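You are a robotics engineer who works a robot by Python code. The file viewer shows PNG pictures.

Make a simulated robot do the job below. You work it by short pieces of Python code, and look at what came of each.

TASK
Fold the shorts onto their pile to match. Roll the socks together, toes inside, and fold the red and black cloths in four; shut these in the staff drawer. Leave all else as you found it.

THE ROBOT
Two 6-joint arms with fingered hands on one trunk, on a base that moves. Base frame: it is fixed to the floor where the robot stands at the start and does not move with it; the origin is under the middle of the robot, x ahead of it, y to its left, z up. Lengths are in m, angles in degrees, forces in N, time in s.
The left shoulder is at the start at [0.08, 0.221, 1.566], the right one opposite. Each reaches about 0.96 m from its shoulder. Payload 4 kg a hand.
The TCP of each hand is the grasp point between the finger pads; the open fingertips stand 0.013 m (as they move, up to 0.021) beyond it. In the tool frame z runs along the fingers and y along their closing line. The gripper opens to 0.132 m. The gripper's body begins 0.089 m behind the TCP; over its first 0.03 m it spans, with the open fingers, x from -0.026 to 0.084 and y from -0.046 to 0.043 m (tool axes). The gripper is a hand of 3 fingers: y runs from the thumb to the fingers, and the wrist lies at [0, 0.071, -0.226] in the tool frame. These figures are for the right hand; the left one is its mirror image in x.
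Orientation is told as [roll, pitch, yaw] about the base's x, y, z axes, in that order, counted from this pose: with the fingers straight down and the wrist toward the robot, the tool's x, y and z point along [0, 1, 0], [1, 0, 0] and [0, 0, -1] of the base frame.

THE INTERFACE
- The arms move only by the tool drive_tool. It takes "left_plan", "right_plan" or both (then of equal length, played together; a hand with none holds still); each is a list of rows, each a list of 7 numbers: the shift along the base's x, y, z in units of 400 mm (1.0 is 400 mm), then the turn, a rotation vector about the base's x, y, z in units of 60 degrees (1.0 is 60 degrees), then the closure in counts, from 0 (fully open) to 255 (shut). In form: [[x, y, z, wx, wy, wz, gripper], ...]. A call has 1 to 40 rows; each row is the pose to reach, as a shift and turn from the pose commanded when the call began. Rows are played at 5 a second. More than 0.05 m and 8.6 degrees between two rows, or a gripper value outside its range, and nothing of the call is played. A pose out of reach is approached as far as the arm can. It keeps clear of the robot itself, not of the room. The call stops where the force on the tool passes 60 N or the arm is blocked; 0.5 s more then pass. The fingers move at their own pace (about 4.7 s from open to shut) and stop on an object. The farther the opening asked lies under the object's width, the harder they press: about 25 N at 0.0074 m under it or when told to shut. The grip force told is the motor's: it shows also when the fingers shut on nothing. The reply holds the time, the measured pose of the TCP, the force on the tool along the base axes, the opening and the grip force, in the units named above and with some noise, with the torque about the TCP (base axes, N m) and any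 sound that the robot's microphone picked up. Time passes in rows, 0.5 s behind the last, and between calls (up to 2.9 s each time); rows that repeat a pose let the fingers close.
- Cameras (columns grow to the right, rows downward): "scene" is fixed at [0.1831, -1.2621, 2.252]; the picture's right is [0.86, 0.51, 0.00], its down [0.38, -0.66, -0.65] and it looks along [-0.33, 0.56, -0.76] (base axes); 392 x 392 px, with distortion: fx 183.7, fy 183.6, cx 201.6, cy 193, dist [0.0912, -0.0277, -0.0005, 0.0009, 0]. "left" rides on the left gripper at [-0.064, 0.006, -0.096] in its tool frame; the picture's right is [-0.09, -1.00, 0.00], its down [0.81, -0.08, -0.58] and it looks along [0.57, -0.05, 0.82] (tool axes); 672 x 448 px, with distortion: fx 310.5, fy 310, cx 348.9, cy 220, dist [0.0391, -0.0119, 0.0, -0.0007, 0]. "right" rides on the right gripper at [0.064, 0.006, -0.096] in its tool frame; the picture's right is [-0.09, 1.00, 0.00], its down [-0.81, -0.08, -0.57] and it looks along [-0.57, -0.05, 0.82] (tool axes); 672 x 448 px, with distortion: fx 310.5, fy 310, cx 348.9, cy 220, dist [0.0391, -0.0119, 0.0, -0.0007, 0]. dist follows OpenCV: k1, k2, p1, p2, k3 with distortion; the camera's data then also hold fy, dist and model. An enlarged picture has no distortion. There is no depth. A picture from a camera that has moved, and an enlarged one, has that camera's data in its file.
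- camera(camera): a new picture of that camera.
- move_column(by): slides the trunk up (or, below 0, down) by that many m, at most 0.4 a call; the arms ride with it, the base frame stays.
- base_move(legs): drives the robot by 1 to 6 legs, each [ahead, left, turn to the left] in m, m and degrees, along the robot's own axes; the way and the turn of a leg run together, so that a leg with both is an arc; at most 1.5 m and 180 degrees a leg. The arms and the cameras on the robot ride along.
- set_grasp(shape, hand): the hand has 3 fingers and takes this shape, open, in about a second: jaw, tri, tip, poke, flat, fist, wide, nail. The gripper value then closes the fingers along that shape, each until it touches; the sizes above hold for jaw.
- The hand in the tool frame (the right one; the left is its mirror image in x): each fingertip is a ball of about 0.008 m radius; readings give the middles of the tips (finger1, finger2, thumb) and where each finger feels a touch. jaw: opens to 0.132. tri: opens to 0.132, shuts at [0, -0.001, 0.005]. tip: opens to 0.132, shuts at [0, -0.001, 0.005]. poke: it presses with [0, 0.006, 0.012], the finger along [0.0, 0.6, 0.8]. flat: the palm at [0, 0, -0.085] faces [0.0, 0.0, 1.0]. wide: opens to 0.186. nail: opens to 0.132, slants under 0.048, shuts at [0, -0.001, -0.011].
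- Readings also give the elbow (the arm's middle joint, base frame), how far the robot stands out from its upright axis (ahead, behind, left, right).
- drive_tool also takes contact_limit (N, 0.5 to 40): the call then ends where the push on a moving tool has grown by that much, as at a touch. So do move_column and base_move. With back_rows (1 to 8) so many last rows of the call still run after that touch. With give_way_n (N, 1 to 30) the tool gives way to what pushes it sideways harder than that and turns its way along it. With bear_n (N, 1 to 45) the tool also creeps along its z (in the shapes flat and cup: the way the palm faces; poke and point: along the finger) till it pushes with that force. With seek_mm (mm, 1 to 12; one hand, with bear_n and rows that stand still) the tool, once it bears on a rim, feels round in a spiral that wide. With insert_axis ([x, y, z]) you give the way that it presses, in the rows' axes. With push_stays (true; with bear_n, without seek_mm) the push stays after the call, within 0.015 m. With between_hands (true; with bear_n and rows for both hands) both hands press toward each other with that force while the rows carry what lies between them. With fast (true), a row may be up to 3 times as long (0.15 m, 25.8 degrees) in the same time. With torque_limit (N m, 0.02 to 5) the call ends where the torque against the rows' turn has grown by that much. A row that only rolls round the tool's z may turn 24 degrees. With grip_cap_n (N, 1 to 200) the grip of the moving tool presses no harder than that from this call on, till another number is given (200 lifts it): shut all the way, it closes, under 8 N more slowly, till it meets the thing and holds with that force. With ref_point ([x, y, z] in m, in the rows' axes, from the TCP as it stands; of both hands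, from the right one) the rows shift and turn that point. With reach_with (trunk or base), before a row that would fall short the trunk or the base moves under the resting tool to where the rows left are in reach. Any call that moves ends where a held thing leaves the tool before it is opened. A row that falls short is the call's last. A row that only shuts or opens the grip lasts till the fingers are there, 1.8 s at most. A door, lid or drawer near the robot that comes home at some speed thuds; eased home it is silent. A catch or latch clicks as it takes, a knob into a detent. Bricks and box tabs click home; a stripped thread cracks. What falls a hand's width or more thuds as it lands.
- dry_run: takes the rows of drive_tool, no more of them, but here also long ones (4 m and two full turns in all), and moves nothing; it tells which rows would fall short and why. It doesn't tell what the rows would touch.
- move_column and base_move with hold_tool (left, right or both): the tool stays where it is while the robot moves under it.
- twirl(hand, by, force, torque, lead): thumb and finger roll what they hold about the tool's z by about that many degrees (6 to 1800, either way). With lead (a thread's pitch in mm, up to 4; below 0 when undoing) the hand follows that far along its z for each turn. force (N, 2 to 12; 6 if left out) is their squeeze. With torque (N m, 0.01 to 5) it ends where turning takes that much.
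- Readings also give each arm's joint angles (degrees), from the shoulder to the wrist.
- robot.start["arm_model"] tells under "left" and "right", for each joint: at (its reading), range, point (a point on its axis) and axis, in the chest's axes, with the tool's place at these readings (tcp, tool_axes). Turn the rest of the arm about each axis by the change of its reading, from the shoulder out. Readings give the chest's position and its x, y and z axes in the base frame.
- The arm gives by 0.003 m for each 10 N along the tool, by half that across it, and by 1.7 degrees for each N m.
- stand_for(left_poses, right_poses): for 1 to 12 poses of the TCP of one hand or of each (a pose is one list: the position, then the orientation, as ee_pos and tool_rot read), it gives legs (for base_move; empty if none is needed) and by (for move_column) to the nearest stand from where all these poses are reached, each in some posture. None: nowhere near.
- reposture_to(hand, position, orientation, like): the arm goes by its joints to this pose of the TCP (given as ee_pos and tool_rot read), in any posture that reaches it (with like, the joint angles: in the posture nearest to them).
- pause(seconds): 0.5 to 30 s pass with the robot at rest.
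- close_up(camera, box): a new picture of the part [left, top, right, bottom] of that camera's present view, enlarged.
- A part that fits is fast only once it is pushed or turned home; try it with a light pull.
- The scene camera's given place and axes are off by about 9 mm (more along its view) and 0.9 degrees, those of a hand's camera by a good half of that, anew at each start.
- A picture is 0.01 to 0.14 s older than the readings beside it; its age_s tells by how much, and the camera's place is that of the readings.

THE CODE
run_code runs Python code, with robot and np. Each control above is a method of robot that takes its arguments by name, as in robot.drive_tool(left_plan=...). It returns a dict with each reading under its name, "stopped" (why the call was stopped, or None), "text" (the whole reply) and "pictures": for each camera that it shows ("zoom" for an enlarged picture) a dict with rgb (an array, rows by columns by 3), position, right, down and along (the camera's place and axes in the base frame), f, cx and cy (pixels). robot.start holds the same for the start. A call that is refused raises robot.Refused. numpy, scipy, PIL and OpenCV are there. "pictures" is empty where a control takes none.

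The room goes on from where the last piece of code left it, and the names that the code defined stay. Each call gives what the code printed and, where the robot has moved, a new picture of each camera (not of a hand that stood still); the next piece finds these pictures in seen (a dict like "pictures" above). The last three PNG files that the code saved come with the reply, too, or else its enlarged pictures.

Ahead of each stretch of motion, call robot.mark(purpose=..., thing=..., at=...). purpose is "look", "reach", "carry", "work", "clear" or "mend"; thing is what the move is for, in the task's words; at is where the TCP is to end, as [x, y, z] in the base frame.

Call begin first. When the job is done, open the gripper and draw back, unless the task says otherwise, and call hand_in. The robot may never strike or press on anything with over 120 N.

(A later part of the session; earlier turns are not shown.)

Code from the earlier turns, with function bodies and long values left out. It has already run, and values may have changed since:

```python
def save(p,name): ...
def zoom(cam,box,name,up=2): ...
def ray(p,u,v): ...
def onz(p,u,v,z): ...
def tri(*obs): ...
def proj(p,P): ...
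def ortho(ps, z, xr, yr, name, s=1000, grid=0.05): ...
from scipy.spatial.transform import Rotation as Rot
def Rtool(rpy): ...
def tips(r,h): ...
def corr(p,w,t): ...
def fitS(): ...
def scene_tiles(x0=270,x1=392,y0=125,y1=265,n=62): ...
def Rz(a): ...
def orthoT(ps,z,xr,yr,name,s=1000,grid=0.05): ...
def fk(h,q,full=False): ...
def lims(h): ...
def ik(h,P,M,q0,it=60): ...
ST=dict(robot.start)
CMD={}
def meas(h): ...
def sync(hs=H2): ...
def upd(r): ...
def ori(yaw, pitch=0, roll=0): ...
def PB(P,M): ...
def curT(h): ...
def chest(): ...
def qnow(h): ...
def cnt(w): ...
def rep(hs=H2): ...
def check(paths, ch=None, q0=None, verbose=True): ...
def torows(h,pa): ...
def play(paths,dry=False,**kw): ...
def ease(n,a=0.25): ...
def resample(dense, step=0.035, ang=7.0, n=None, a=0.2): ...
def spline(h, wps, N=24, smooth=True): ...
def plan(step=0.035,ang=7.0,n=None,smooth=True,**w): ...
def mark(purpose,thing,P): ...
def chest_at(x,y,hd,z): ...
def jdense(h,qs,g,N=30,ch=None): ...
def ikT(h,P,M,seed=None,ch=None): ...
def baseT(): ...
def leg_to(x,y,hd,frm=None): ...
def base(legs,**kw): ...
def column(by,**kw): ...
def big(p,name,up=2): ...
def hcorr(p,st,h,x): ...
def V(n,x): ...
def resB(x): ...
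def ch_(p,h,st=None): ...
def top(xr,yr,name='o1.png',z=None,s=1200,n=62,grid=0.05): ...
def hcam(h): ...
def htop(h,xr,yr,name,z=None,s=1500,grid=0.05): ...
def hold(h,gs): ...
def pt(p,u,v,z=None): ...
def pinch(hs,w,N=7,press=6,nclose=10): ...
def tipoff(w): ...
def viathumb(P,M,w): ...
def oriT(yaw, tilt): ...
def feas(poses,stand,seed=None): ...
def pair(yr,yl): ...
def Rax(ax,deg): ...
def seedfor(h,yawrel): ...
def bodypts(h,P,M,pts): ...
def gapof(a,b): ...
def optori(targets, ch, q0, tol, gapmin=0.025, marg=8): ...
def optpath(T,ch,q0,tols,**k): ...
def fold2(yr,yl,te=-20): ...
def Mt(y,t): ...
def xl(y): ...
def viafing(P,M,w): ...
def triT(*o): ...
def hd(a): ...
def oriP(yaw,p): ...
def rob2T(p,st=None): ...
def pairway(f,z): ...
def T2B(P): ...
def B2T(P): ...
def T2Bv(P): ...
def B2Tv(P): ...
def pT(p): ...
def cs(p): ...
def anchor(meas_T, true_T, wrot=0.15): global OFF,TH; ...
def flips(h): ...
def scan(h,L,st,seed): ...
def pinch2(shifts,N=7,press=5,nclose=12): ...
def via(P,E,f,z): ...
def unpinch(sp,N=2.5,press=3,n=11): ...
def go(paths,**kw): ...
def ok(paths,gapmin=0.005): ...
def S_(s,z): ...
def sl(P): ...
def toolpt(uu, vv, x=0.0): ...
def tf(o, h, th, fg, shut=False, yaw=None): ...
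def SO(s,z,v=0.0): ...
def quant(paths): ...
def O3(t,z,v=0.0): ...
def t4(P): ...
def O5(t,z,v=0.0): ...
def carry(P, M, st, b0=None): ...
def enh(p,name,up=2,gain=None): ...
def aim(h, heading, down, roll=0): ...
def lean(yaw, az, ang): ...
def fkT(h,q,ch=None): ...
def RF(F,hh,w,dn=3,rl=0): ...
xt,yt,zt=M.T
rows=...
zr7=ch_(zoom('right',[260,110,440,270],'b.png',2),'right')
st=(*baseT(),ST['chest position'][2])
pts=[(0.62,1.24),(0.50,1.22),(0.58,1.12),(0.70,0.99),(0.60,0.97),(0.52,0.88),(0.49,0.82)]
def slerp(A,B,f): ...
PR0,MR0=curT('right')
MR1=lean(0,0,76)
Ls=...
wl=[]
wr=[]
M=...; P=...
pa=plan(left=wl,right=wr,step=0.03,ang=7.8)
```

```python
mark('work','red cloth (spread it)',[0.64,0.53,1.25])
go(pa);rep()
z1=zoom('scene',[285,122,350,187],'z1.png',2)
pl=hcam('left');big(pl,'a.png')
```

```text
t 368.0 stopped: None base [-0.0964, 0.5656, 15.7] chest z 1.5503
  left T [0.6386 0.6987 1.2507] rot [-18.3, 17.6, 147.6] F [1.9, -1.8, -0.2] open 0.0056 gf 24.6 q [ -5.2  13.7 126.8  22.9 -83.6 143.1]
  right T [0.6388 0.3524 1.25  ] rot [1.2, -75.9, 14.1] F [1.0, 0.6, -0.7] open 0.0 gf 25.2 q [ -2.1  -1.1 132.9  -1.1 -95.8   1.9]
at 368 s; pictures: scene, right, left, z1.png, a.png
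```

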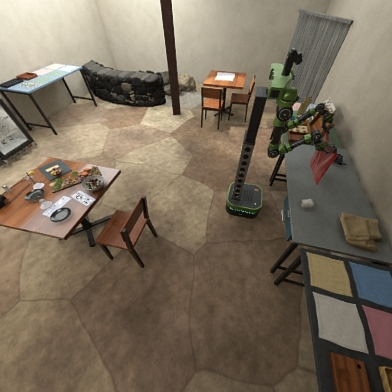

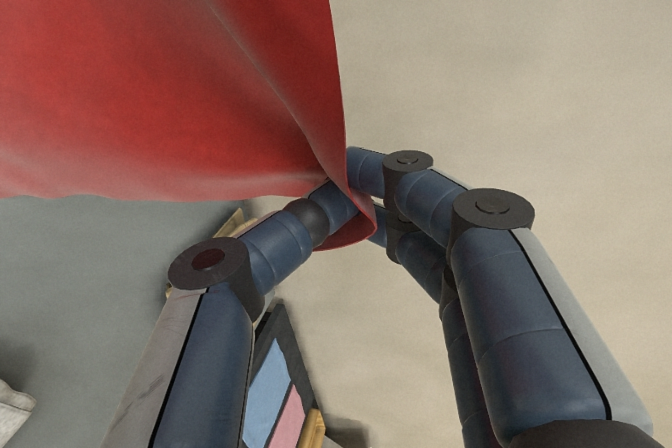

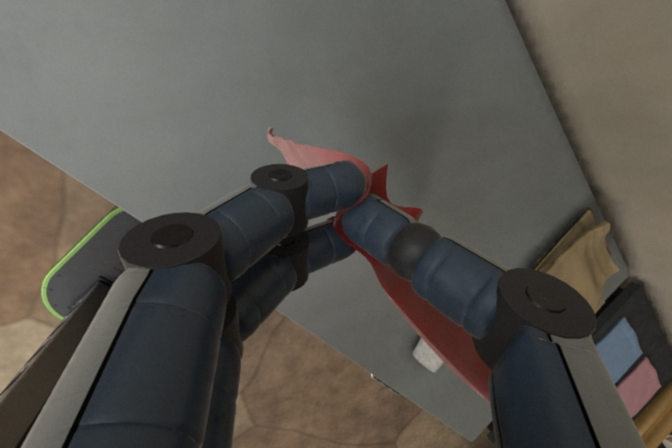

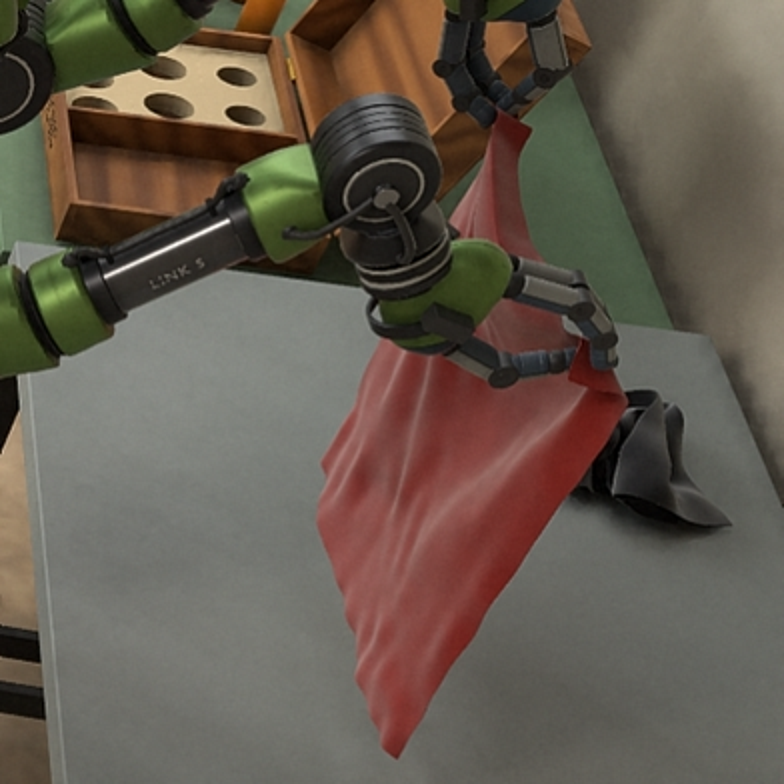

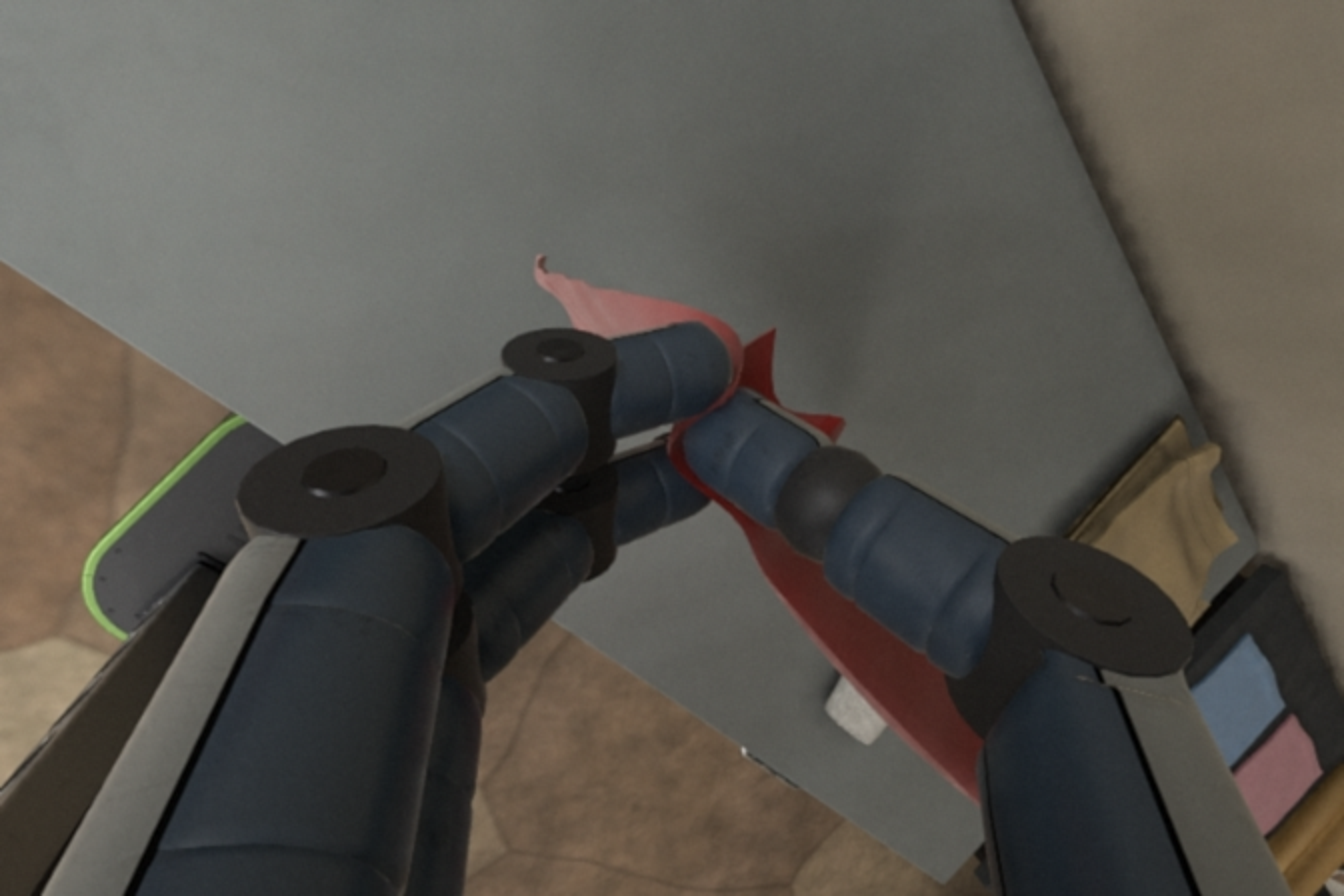

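```python
z1=zoom('scene',[300,145,345,190],'z1.png',2);zs=cs(z1)
pl=hcam('left');big(pl,'a.png');pr=hcam('right');big(pr,'b.png')
def onx(p,u_,v_,x):
    o_,d=ray(p,u_,v_);o_=B2T(o_);d=B2Tv(d);return (o_+d*(x-o_[0])/d[0]).round(4)
def ony(p,u_,v_,y):
    o_,d=ray(p,u_,v_);o_=B2T(o_);d=B2Tv(d);return (o_+d*(y-o_[1])/d[1]).round(4)
```

```text
at 369 s; pictures: z1.png, a.png, b.png
```

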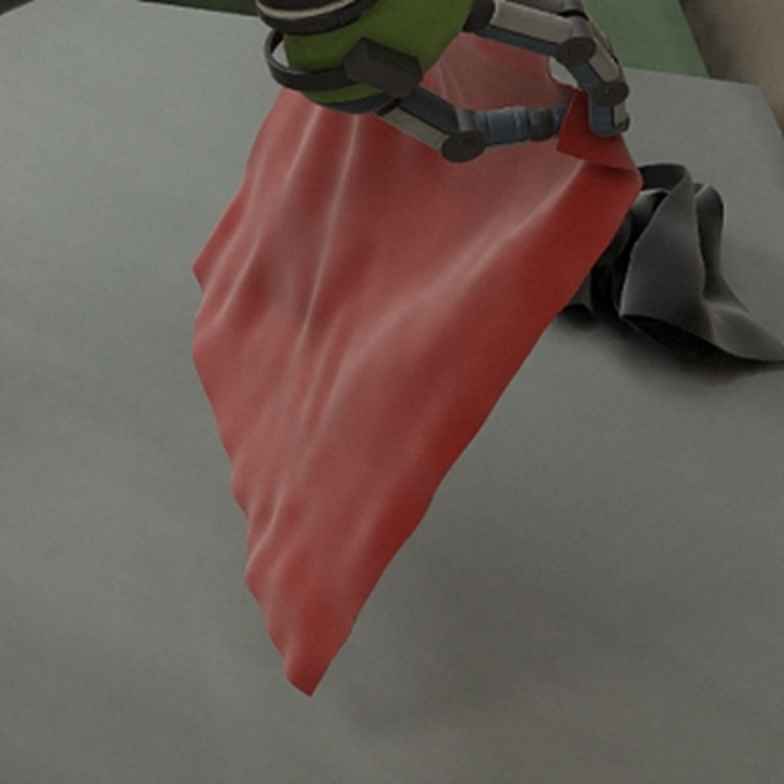

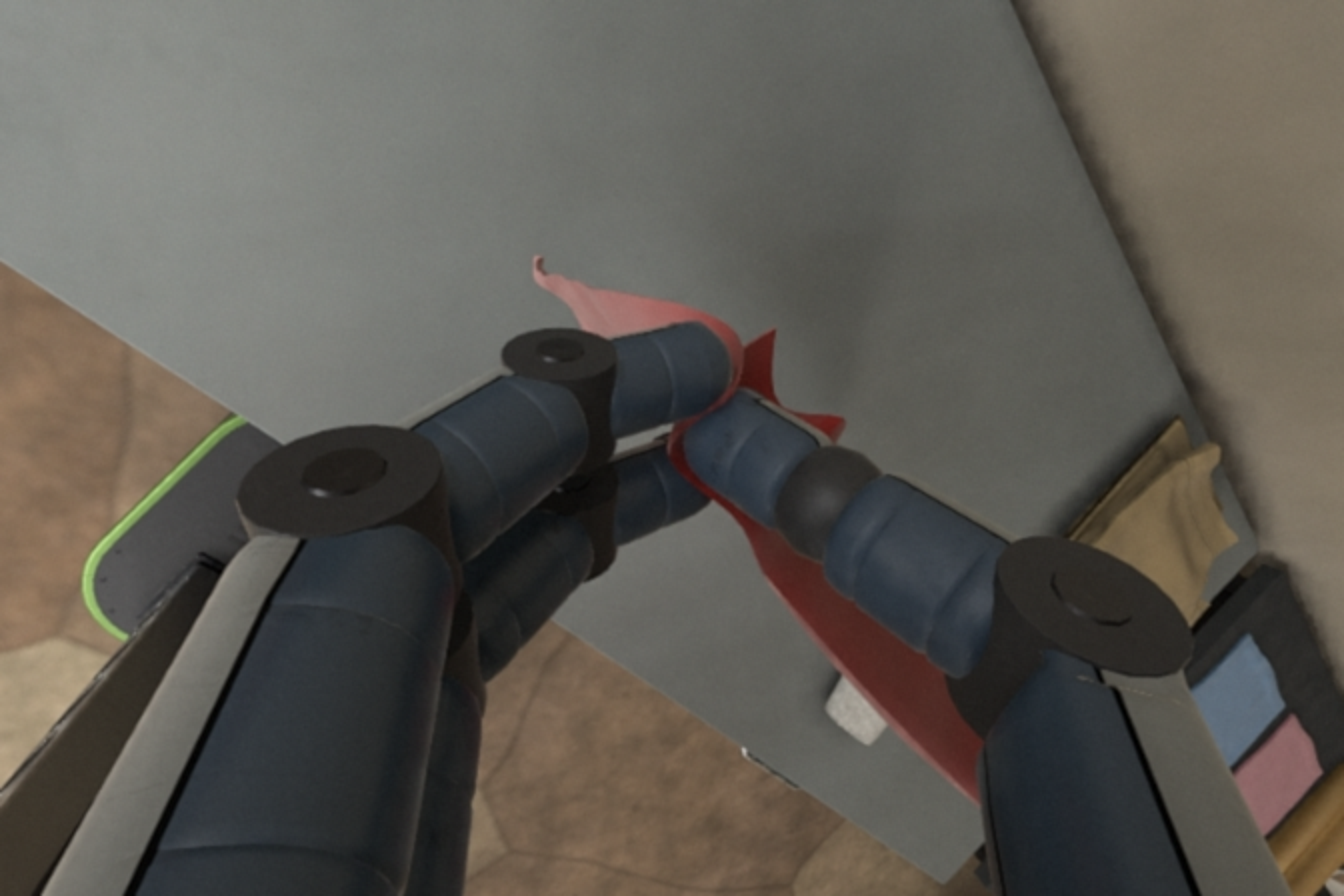

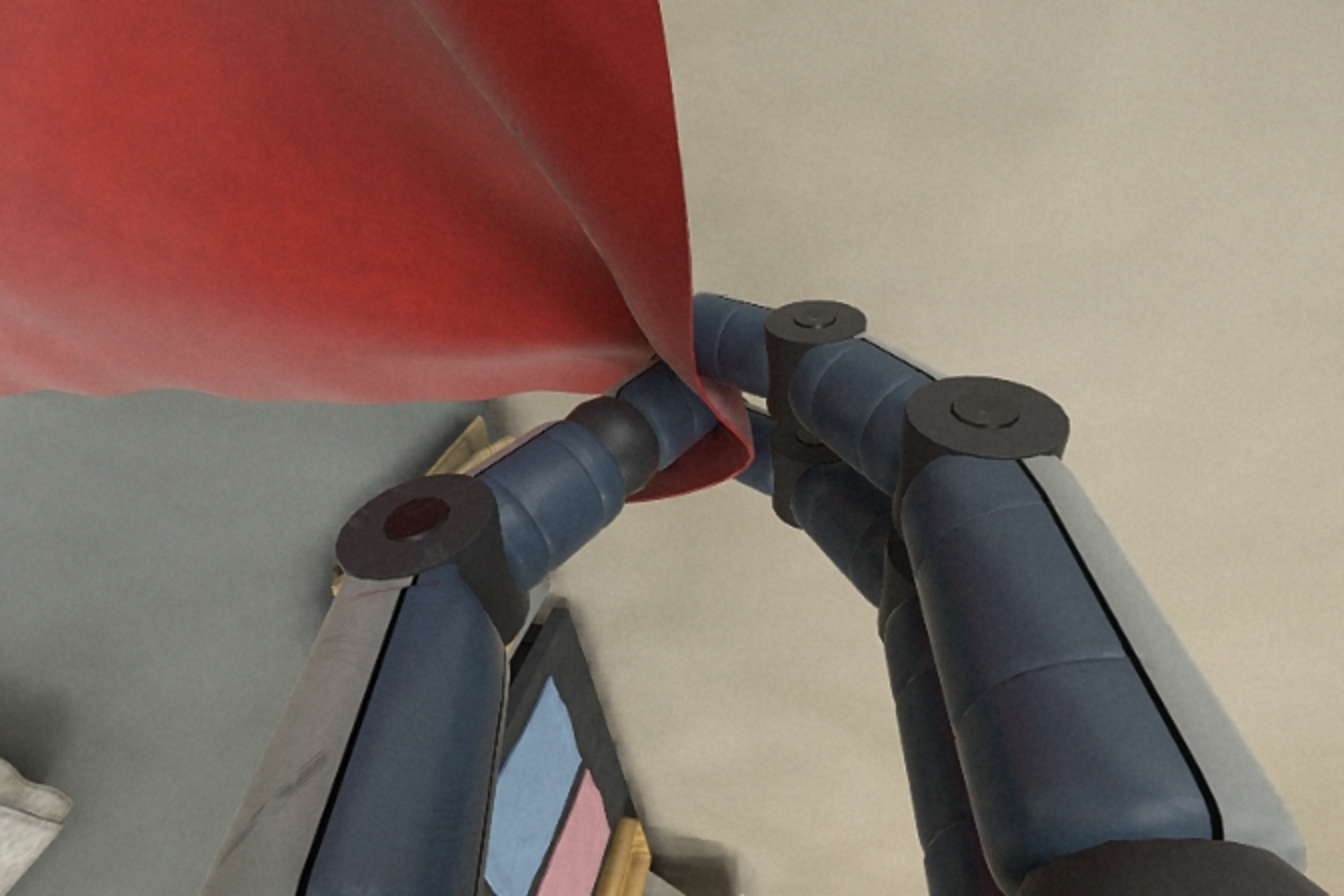

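```python
print('K4',triT((zs,193,265),(pl,538/2,257/2)))
for y in (0.31,0.33,0.35): print('K3',ony(zs,311,697,y))
print('K2 tip',ony(zs,557,150,0.33),'top edge mid',onx(zs,548,62,0.645))
```

```text
K4 (array([0.6515, 0.7079, 0.8745]), [0.0038, 0.0038])
K3 [0.6653 0.31   0.8705]
K3 [0.6759 0.33   0.8529]
K3 [0.6864 0.35   0.8353]
K2 tip [0.6247 0.33   1.2393] top edge mid [0.645  0.4299 1.2269]
at 369 s; pictures: none, as the robot has not moved
```

```python
yL,yR=0.702,0.350
way=[(0.575,1.228,22,72),(0.535,1.198,20,68),(0.555,1.178,20,67),(0.60,1.152,20,65),(0.675,1.08,20,58),(0.75,1.003,20,50)]
wl=[([x+0.01,yL,z],lean(135,0,a),255) for x,z,a,b in way];wr=[([x,yR,z],lean(0,0,b),255) for x,z,a,b in way]
pa=plan(left=wl,right=wr,step=0.018,ang=6);check(pa)
mark('work','red cloth (lay its lower half)',[0.75,0.526,1.0])
go(pa);rep()
z1=zoom('scene',[290,140,350,200],'z1.png',2)
pl=hcam('left');big(pl,'a.png');pr=hcam('right');big(pr,'b.png')
```

```text
left n 28 maxerr 0.0001 bad [] margin [101.  65.  11. 130.  29.  28.] maxdq 4 wall 0.794 low 1.011 qend [ -3.  21.  73.  34. -47. 120.]
right n 28 maxerr 0.0001 bad [] margin [105.  49.   5. 163.  17. 170.] maxdq 4 wall 0.769 low 0.977 qend [ -1.  19.  77.  -0. -86.   1.]
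 arm gap 0.231
t 375.2 stopped: None base [-0.0964, 0.5656, 15.7] chest z 1.5503
  left T [0.7585 0.7015 1.0034] rot [-14.5, 13.9, 148.6] F [1.1, -1.0, 0.6] open 0.0056 gf 24.7 q [ -3.6  20.1  74.5  33.6 -47.9 120.9]
  right T [0.7489 0.3494 1.0035] rot [-0.2, -50.1, 15.3] F [0.7, 0.4, 0.5] open 0.0 gf 24.9 q [ -1.1  17.6  78.7  -0.3 -86.    1.3]
at 375 s; pictures: scene, right, left, z1.png, a.png, b.png
```

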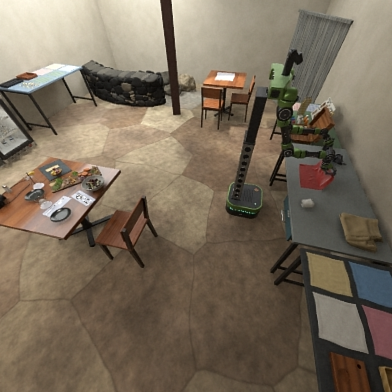

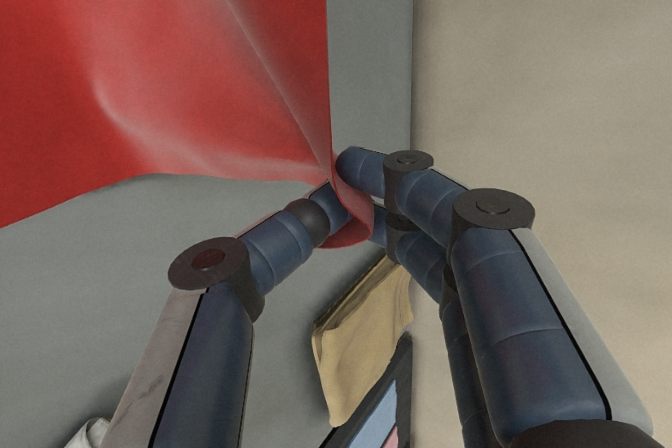

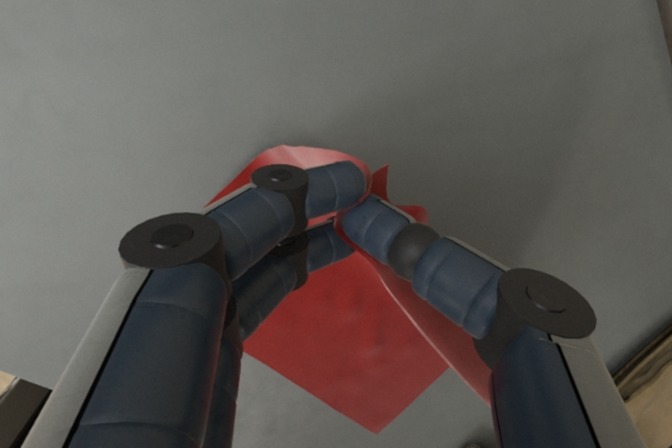

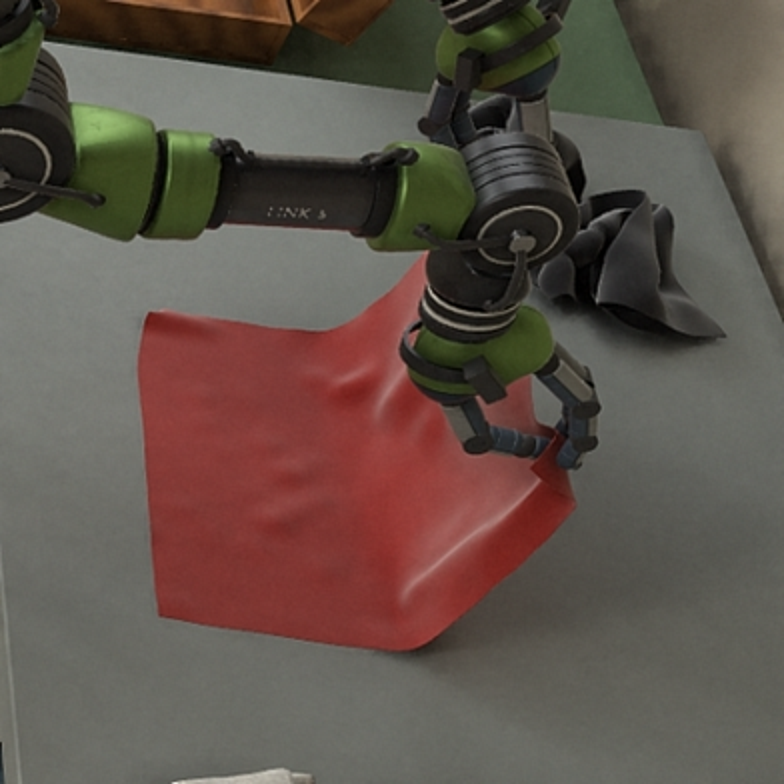

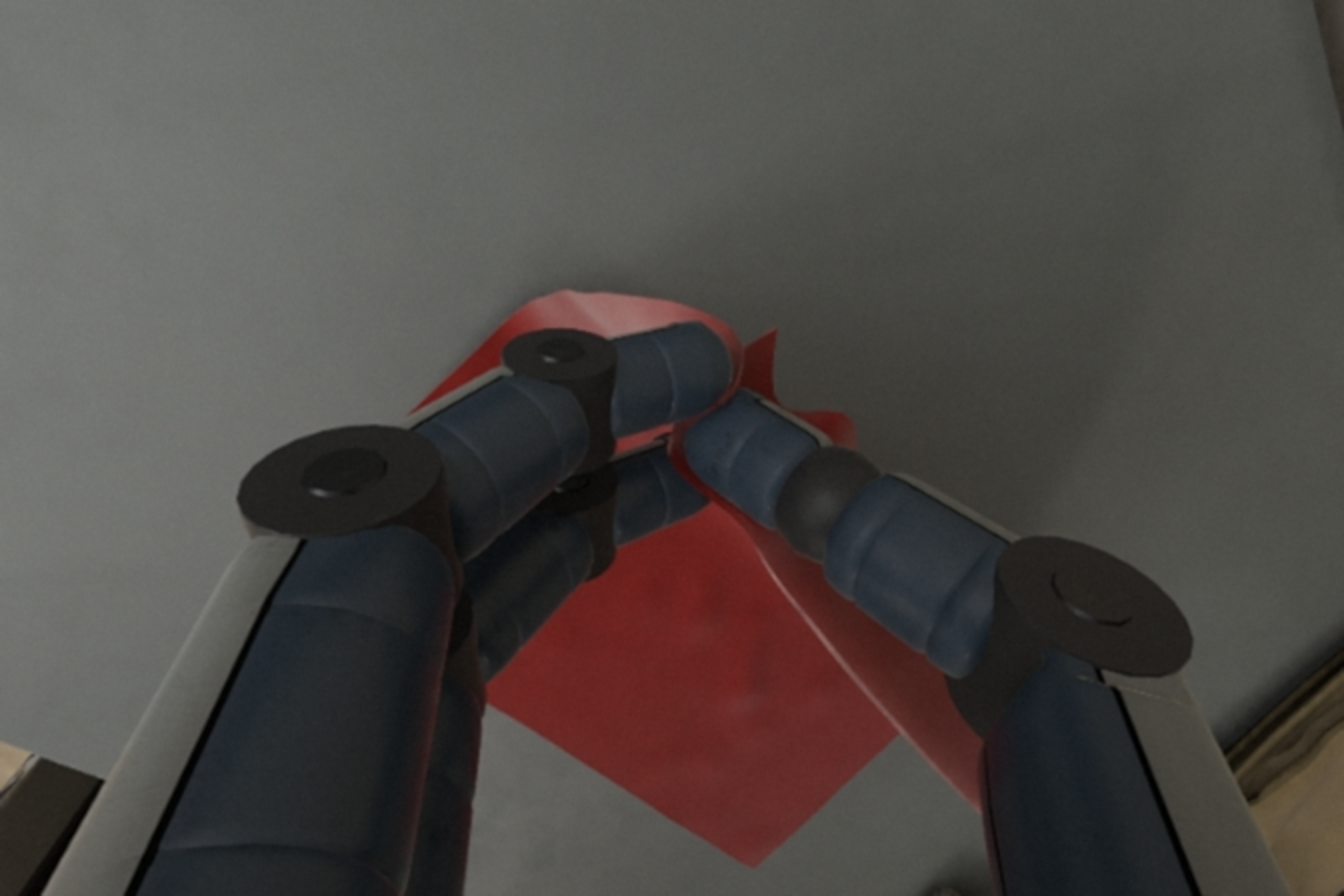

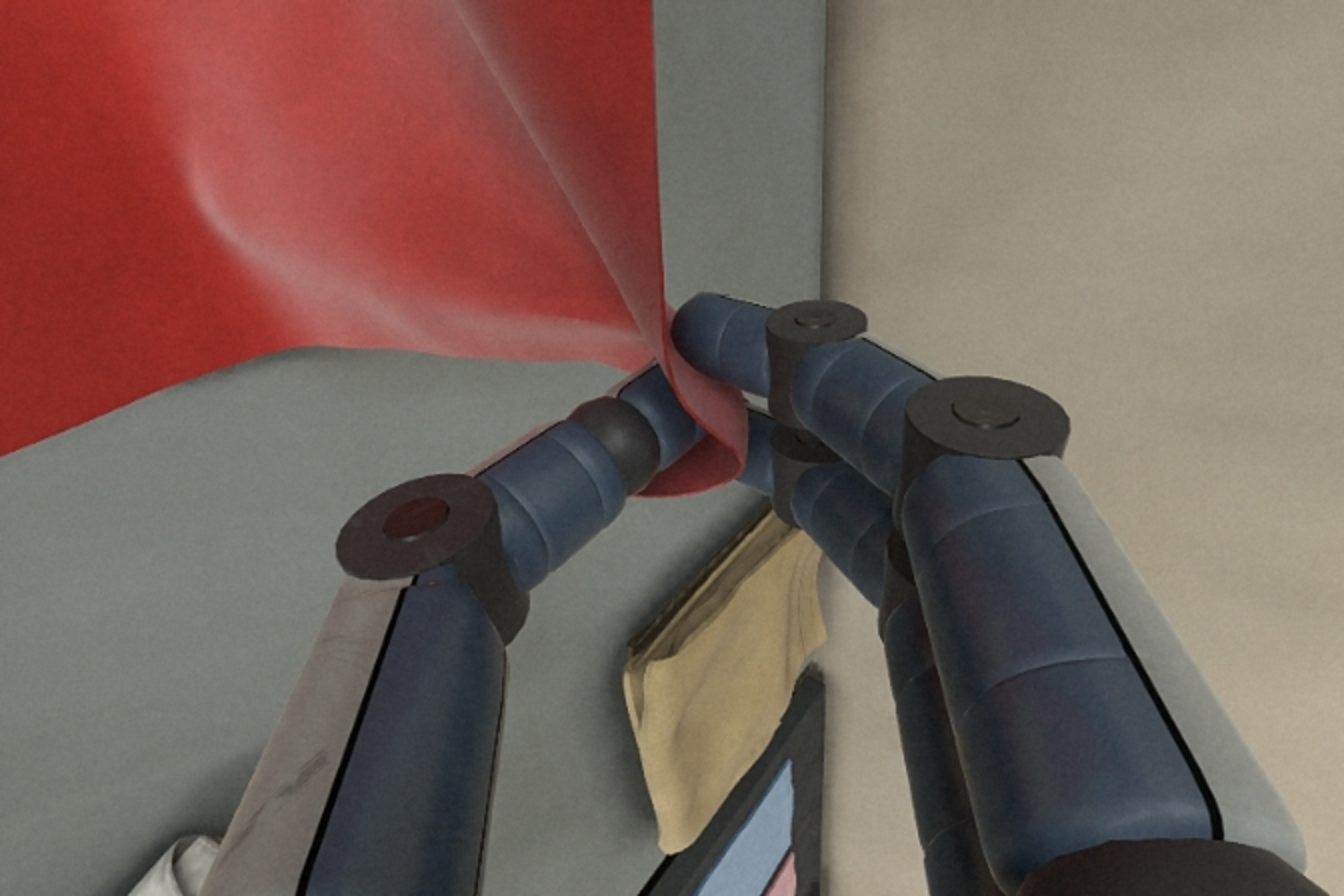

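```python
zs=cs(z1)
print('K4',pt(zs,148,312,0.806),pt(zs,148,312,0.815),'K3',pt(zs,160,616,0.803),pt(pl,753/2,868/2,0.803))
print('near edge',pt(zs,139,370,0.803),pt(zs,148,480,0.803),pt(pl,490/2,703/2,0.803))
print('left edge',pt(zs,240,323,0.803),pt(zs,310,332,0.803),pt(pl,440/2,382/2,0.803),'right edge',pt(zs,300,638,0.803),pt(zs,400,651,0.803),pt(pr,0,456/2,0.803),pt(pr,200/2,378/2,0.803))
PR,MR=curT('right');PL,ML=curT('left')
print('K2 tip in tool',[(MR.T@(ony(zs,531,470,y)-PR)).round(3) for y in (0.325,0.335)])
print('K1 tip',toolpt(775/2,330/2,-0.012),toolpt(775/2,330/2,-0.006))
```

```text
K4 [0.5651 0.7073 0.806 ] [0.5606 0.6951 0.815 ] K3 [0.5394 0.3143 0.803 ] [0.5384 0.3096 0.803 ]
near edge [0.5511 0.6256 0.803 ] [0.5453 0.479  0.803 ] [0.5488 0.5732 0.803 ]
left edge [0.6463 0.7155 0.803 ] [0.7063 0.7178 0.803 ] [0.6761 0.7167 0.803 ] right edge [0.6462 0.3161 0.803 ] [0.7221 0.3205 0.803 ] [0.648  0.3159 0.803 ] [0.7021 0.3164 0.803 ]
K2 tip in tool [array([-0.025, -0.018, -0.015]), array([-0.015, -0.021, -0.005])]
K1 tip [-0.012  -0.0141  0.0196] [-0.006  -0.0164  0.033 ]
at 375 s; pictures: none, as the robot has not moved
```

```python
PR,MR=curT('right');PL,ML=curT('left')
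eR=np.array([0.556,0.342,0.828]);eL=np.array([0.603,0.700,0.828])
wl=[];wr=[]
for a,k in ((28,0.97),(52,0.95),(72,0.96),(90,1.0)):
    s_,c_=np.sin(np.radians(a))*k,np.cos(np.radians(a))*k;f=a/90
    wl.append(([PL[0]+(eL[0]-PL[0])*s_,PL[1]+(eL[1]-PL[1])*f,eL[2]+(PL[2]-eL[2])*c_],lean(135+5*f,0,20+22*f),255))
    wr.append(([PR[0]+(eR[0]-PR[0])*s_,PR[1]+(eR[1]-PR[1])*f,eR[2]+(PR[2]-eR[2])*c_],lean(0,0,50-6*f),255))
pa=plan(left=wl,right=wr,step=0.017,ang=6);check(pa)
mark('work','red cloth (first fold)',(eR+eL)/2)
go(pa);rep()
z1=zoom('scene',[290,145,345,200],'z1.png',2)
pl=hcam('left');big(pl,'a.png');pr=hcam('right');big(pr,'b.png')
```

```text
left n 20 maxerr 0.0001 bad [] margin [100.  61.  58.  30.  68.  52.] maxdq 15 wall 0.788 low 0.814 qend [ -7.  -3.  60. 134. -25.  12.]
right n 20 maxerr 0.0001 bad [] margin [106.  61.  54. 164.  27. 171.] maxdq 3 wall 0.763 low 0.809 qend [ -0.  -4.  78.  -0. -69.   0.]
 arm gap 0.231
t 380.5 stopped: None base [-0.0964, 0.5656, 15.7] chest z 1.5503
  left T [0.6014 0.6989 0.8285] rot [-30.0, 30.9, 147.1] F [2.6, -1.7, -0.2] open 0.0055 gf 25.1 q [ -7.7  -3.   61.  135.1 -24.3  11.7]
  right T [0.5547 0.3414 0.8284] rot [-0.3, -44.0, 15.4] F [0.2, 0.6, 0.6] open 0.0 gf 25.4 q [ -0.3  -4.8  78.4  -0.3 -69.5   0.6]
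at 380 s; pictures: scene, right, left, z1.png, a.png, b.png
```

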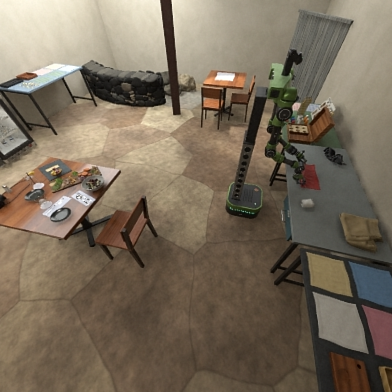

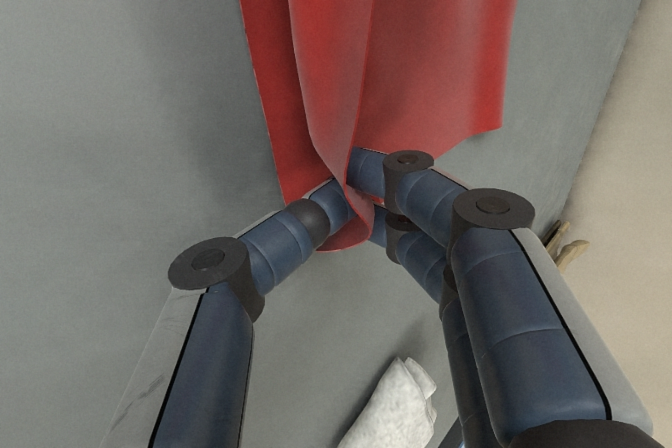

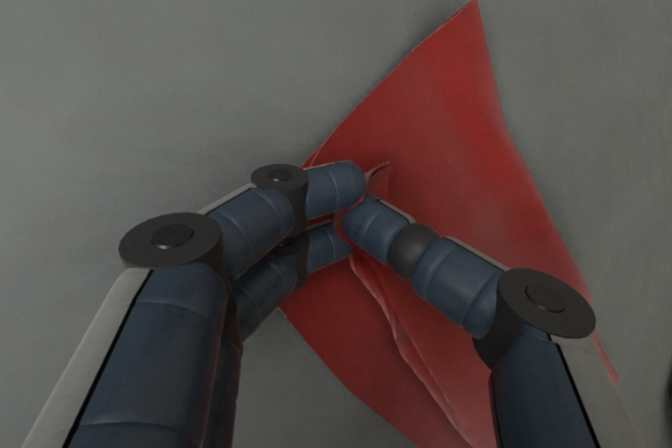

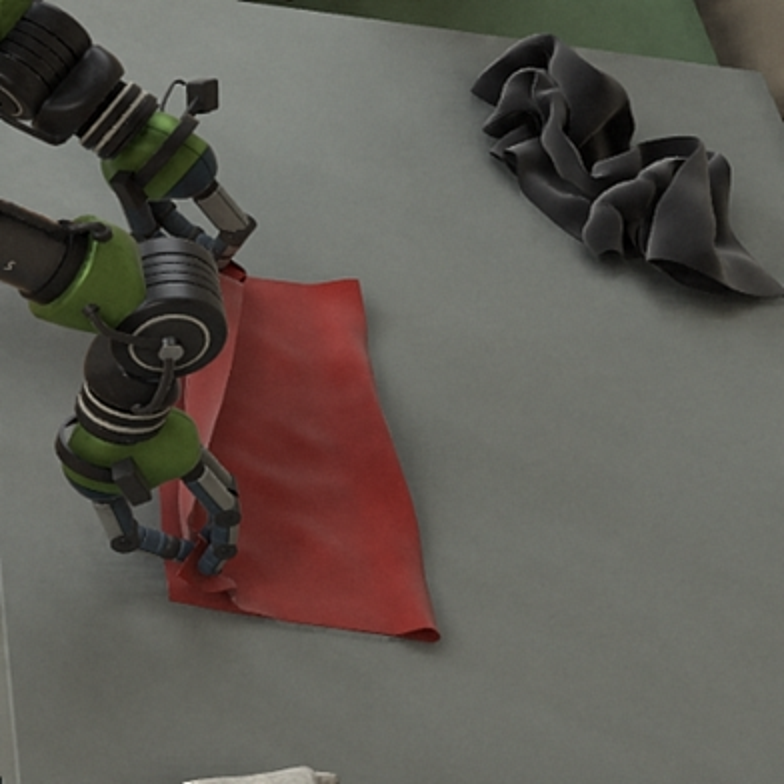

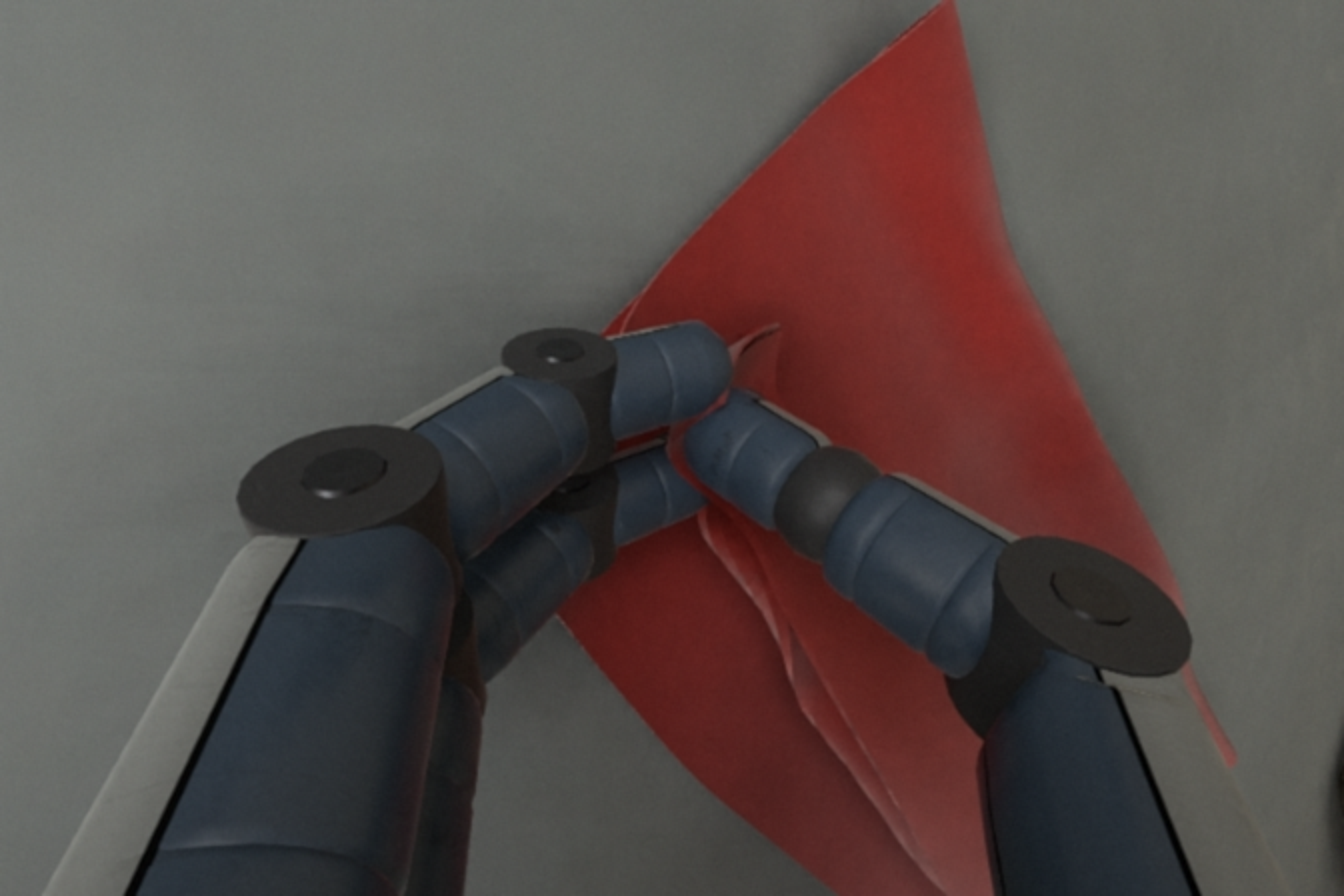

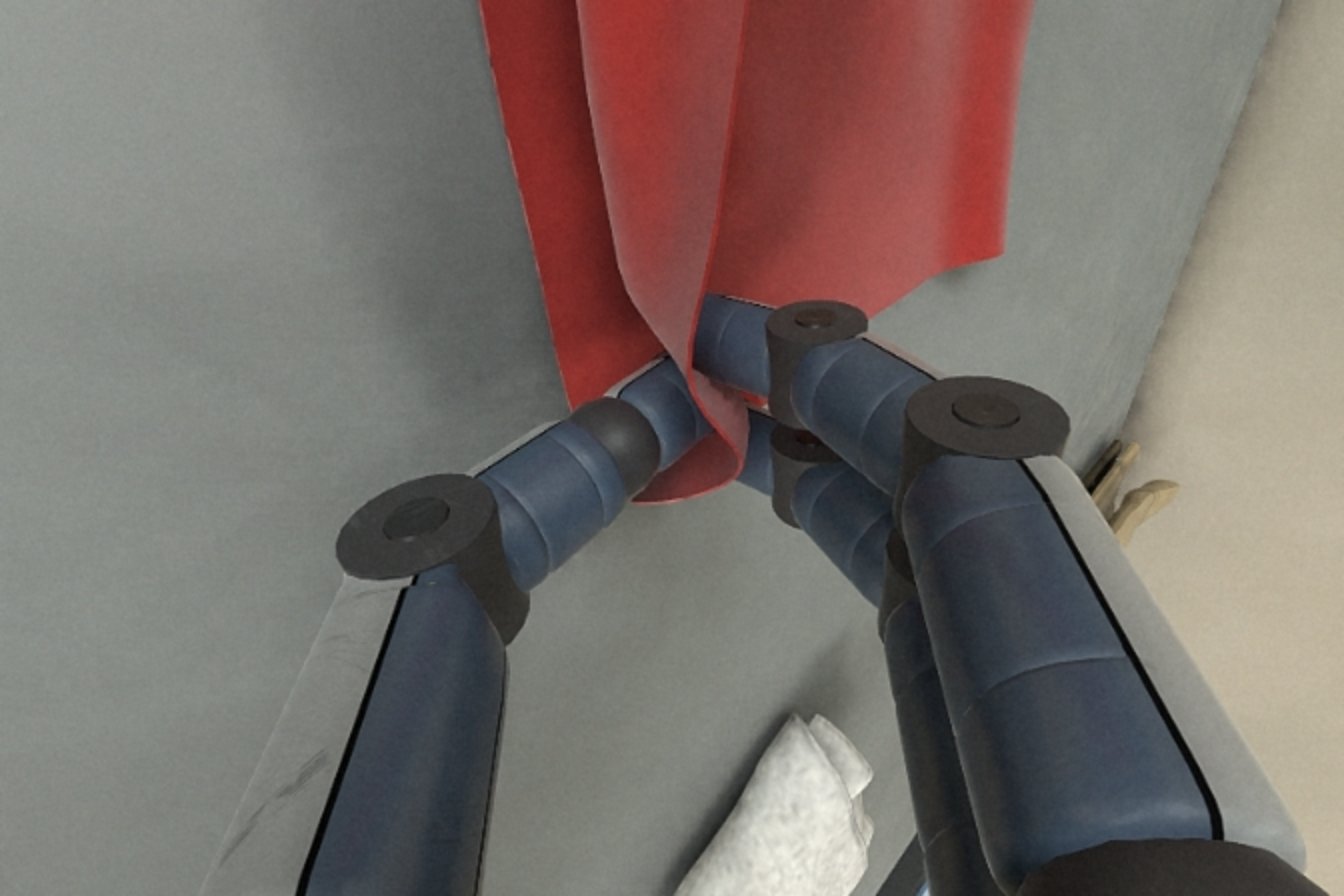

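```python
PR,MR=curT('right');PL,ML=curT('left')
go(plan(left=[(PL+[-0.014,0.001,-0.004],ML,255)],right=[(PR+[-0.014,-0.002,-0.007],MR,255)],step=0.006))
PL,ML=curT('left')
mark('clear','red cloth',PL+[-0.03,0.02,0.07])
P1=PL-ML[:,1]*0.010
w=[(P1,ML,cnt(0.022)),(P1+[-0.028,0.018,0.012],lean(138,0,36),cnt(0.028)),(P1+[-0.02,0.015,0.065],lean(135,0,15),cnt(0.028))]
pa=quant(plan(left=w,step=0.01,ang=5));check(pa);go(pa);rep()
z1=zoom('scene',[292,150,332,198],'z1.png',2)
pl=hcam('left');big(pl,'a.png');pr=hcam('right');big(pr,'b.png')
```

```text
left n 13 maxerr 0.0001 bad [] margin [98. 57. 59. 27. 72. 55.] maxdq 22 wall 0.613 low 0.811 qend [ -4.  -4.  88.  37. -43. 117.]
t 384.6 stopped: None base [-0.0964, 0.5656, 15.7] chest z 1.5503
  left T [0.5731 0.7088 0.8944] rot [-10.9, 10.8, 149.6] F [0.6, -0.6, -0.7] open 0.0286 gf 0.1 q [ -4.1  -5.   89.   36.8 -42.6 117. ]
  right T [0.5403 0.3399 0.8216] rot [-0.3, -44.0, 15.4] F [1.4, 0.1, 0.3] open 0.0 gf 25.3 q [  0.   -6.6  78.9  -0.3 -68.2   0.3]
at 385 s; pictures: scene, right, left, z1.png, a.png, b.png
```

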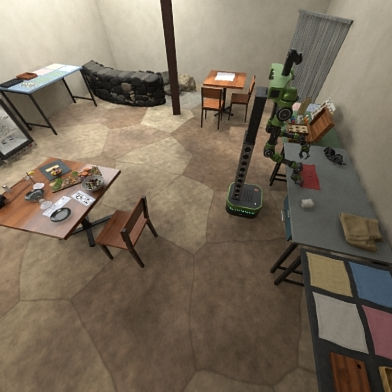

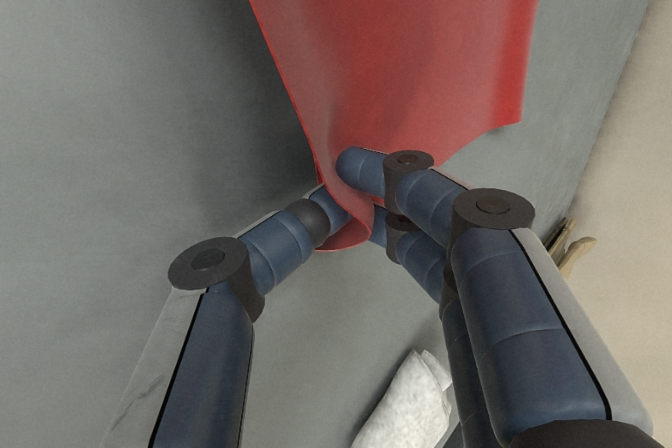

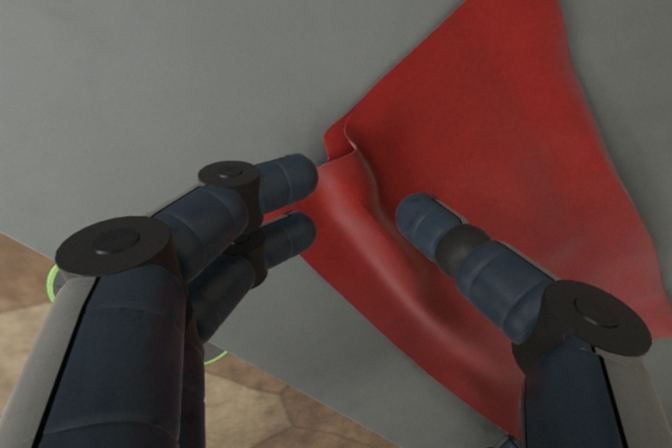

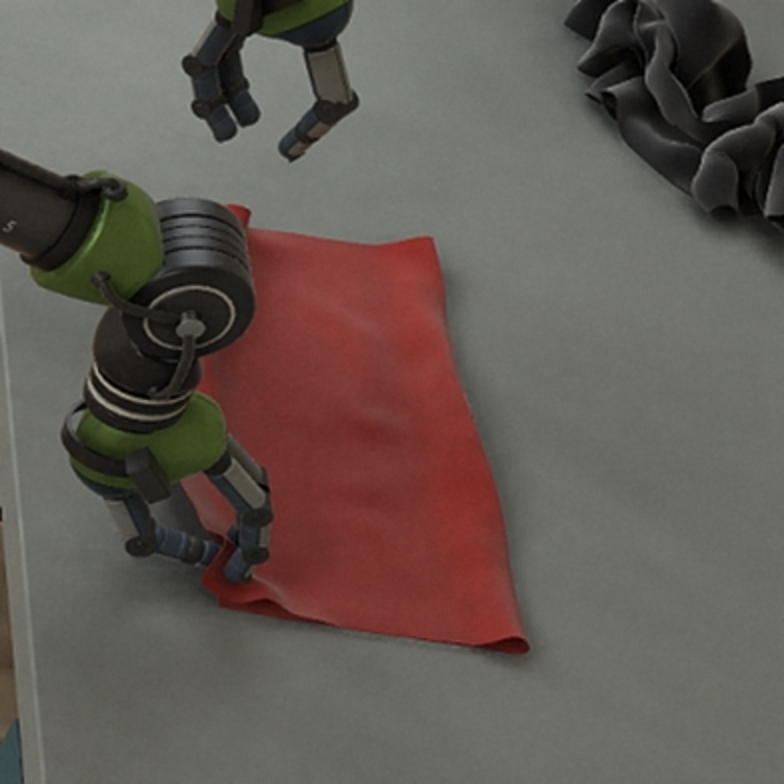

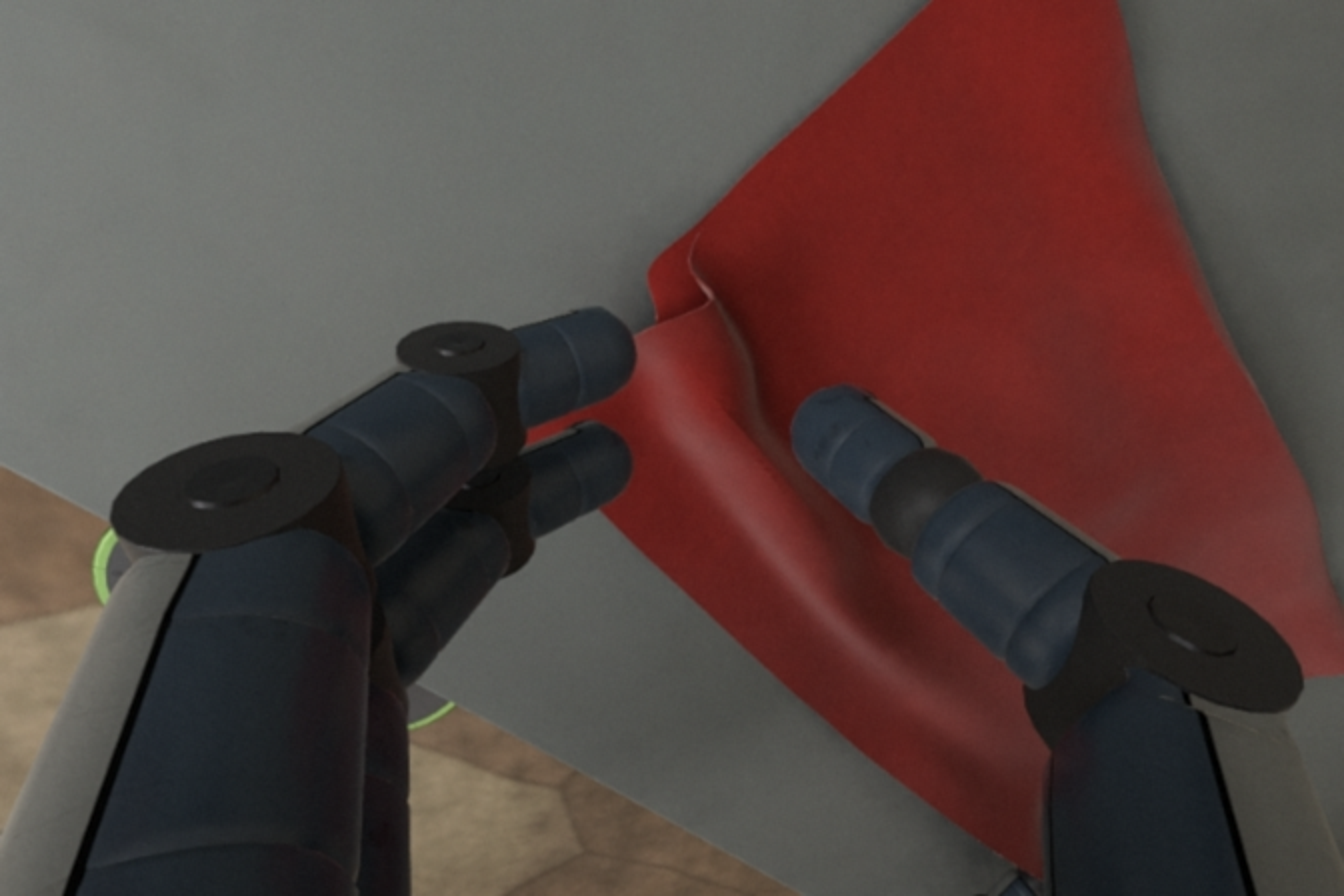

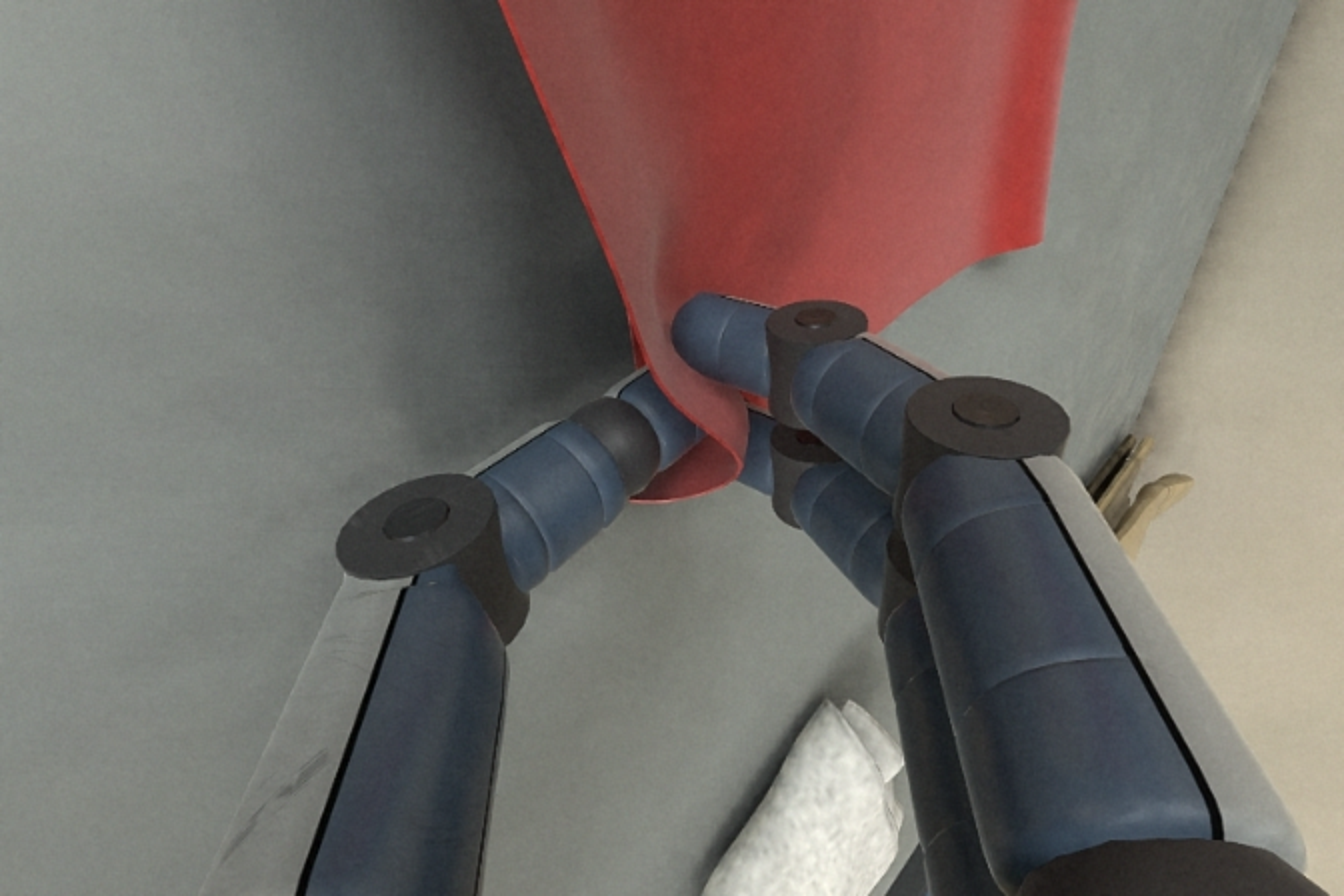

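```python
orthoT(pl,0.806,(0.46,0.82),(0.28,0.78),'o1.png',2000,0.02)
zl=zoom('left',[240,100,400,260],'a.png',2);enh(zl,'a.png')
ps=top((0.46,0.82),(0.28,0.78),'o2.png',z=0.806,s=2000,n=50,grid=0.02)
```

```text
at 385 s; pictures: o1.png, a.png, o2.png
```

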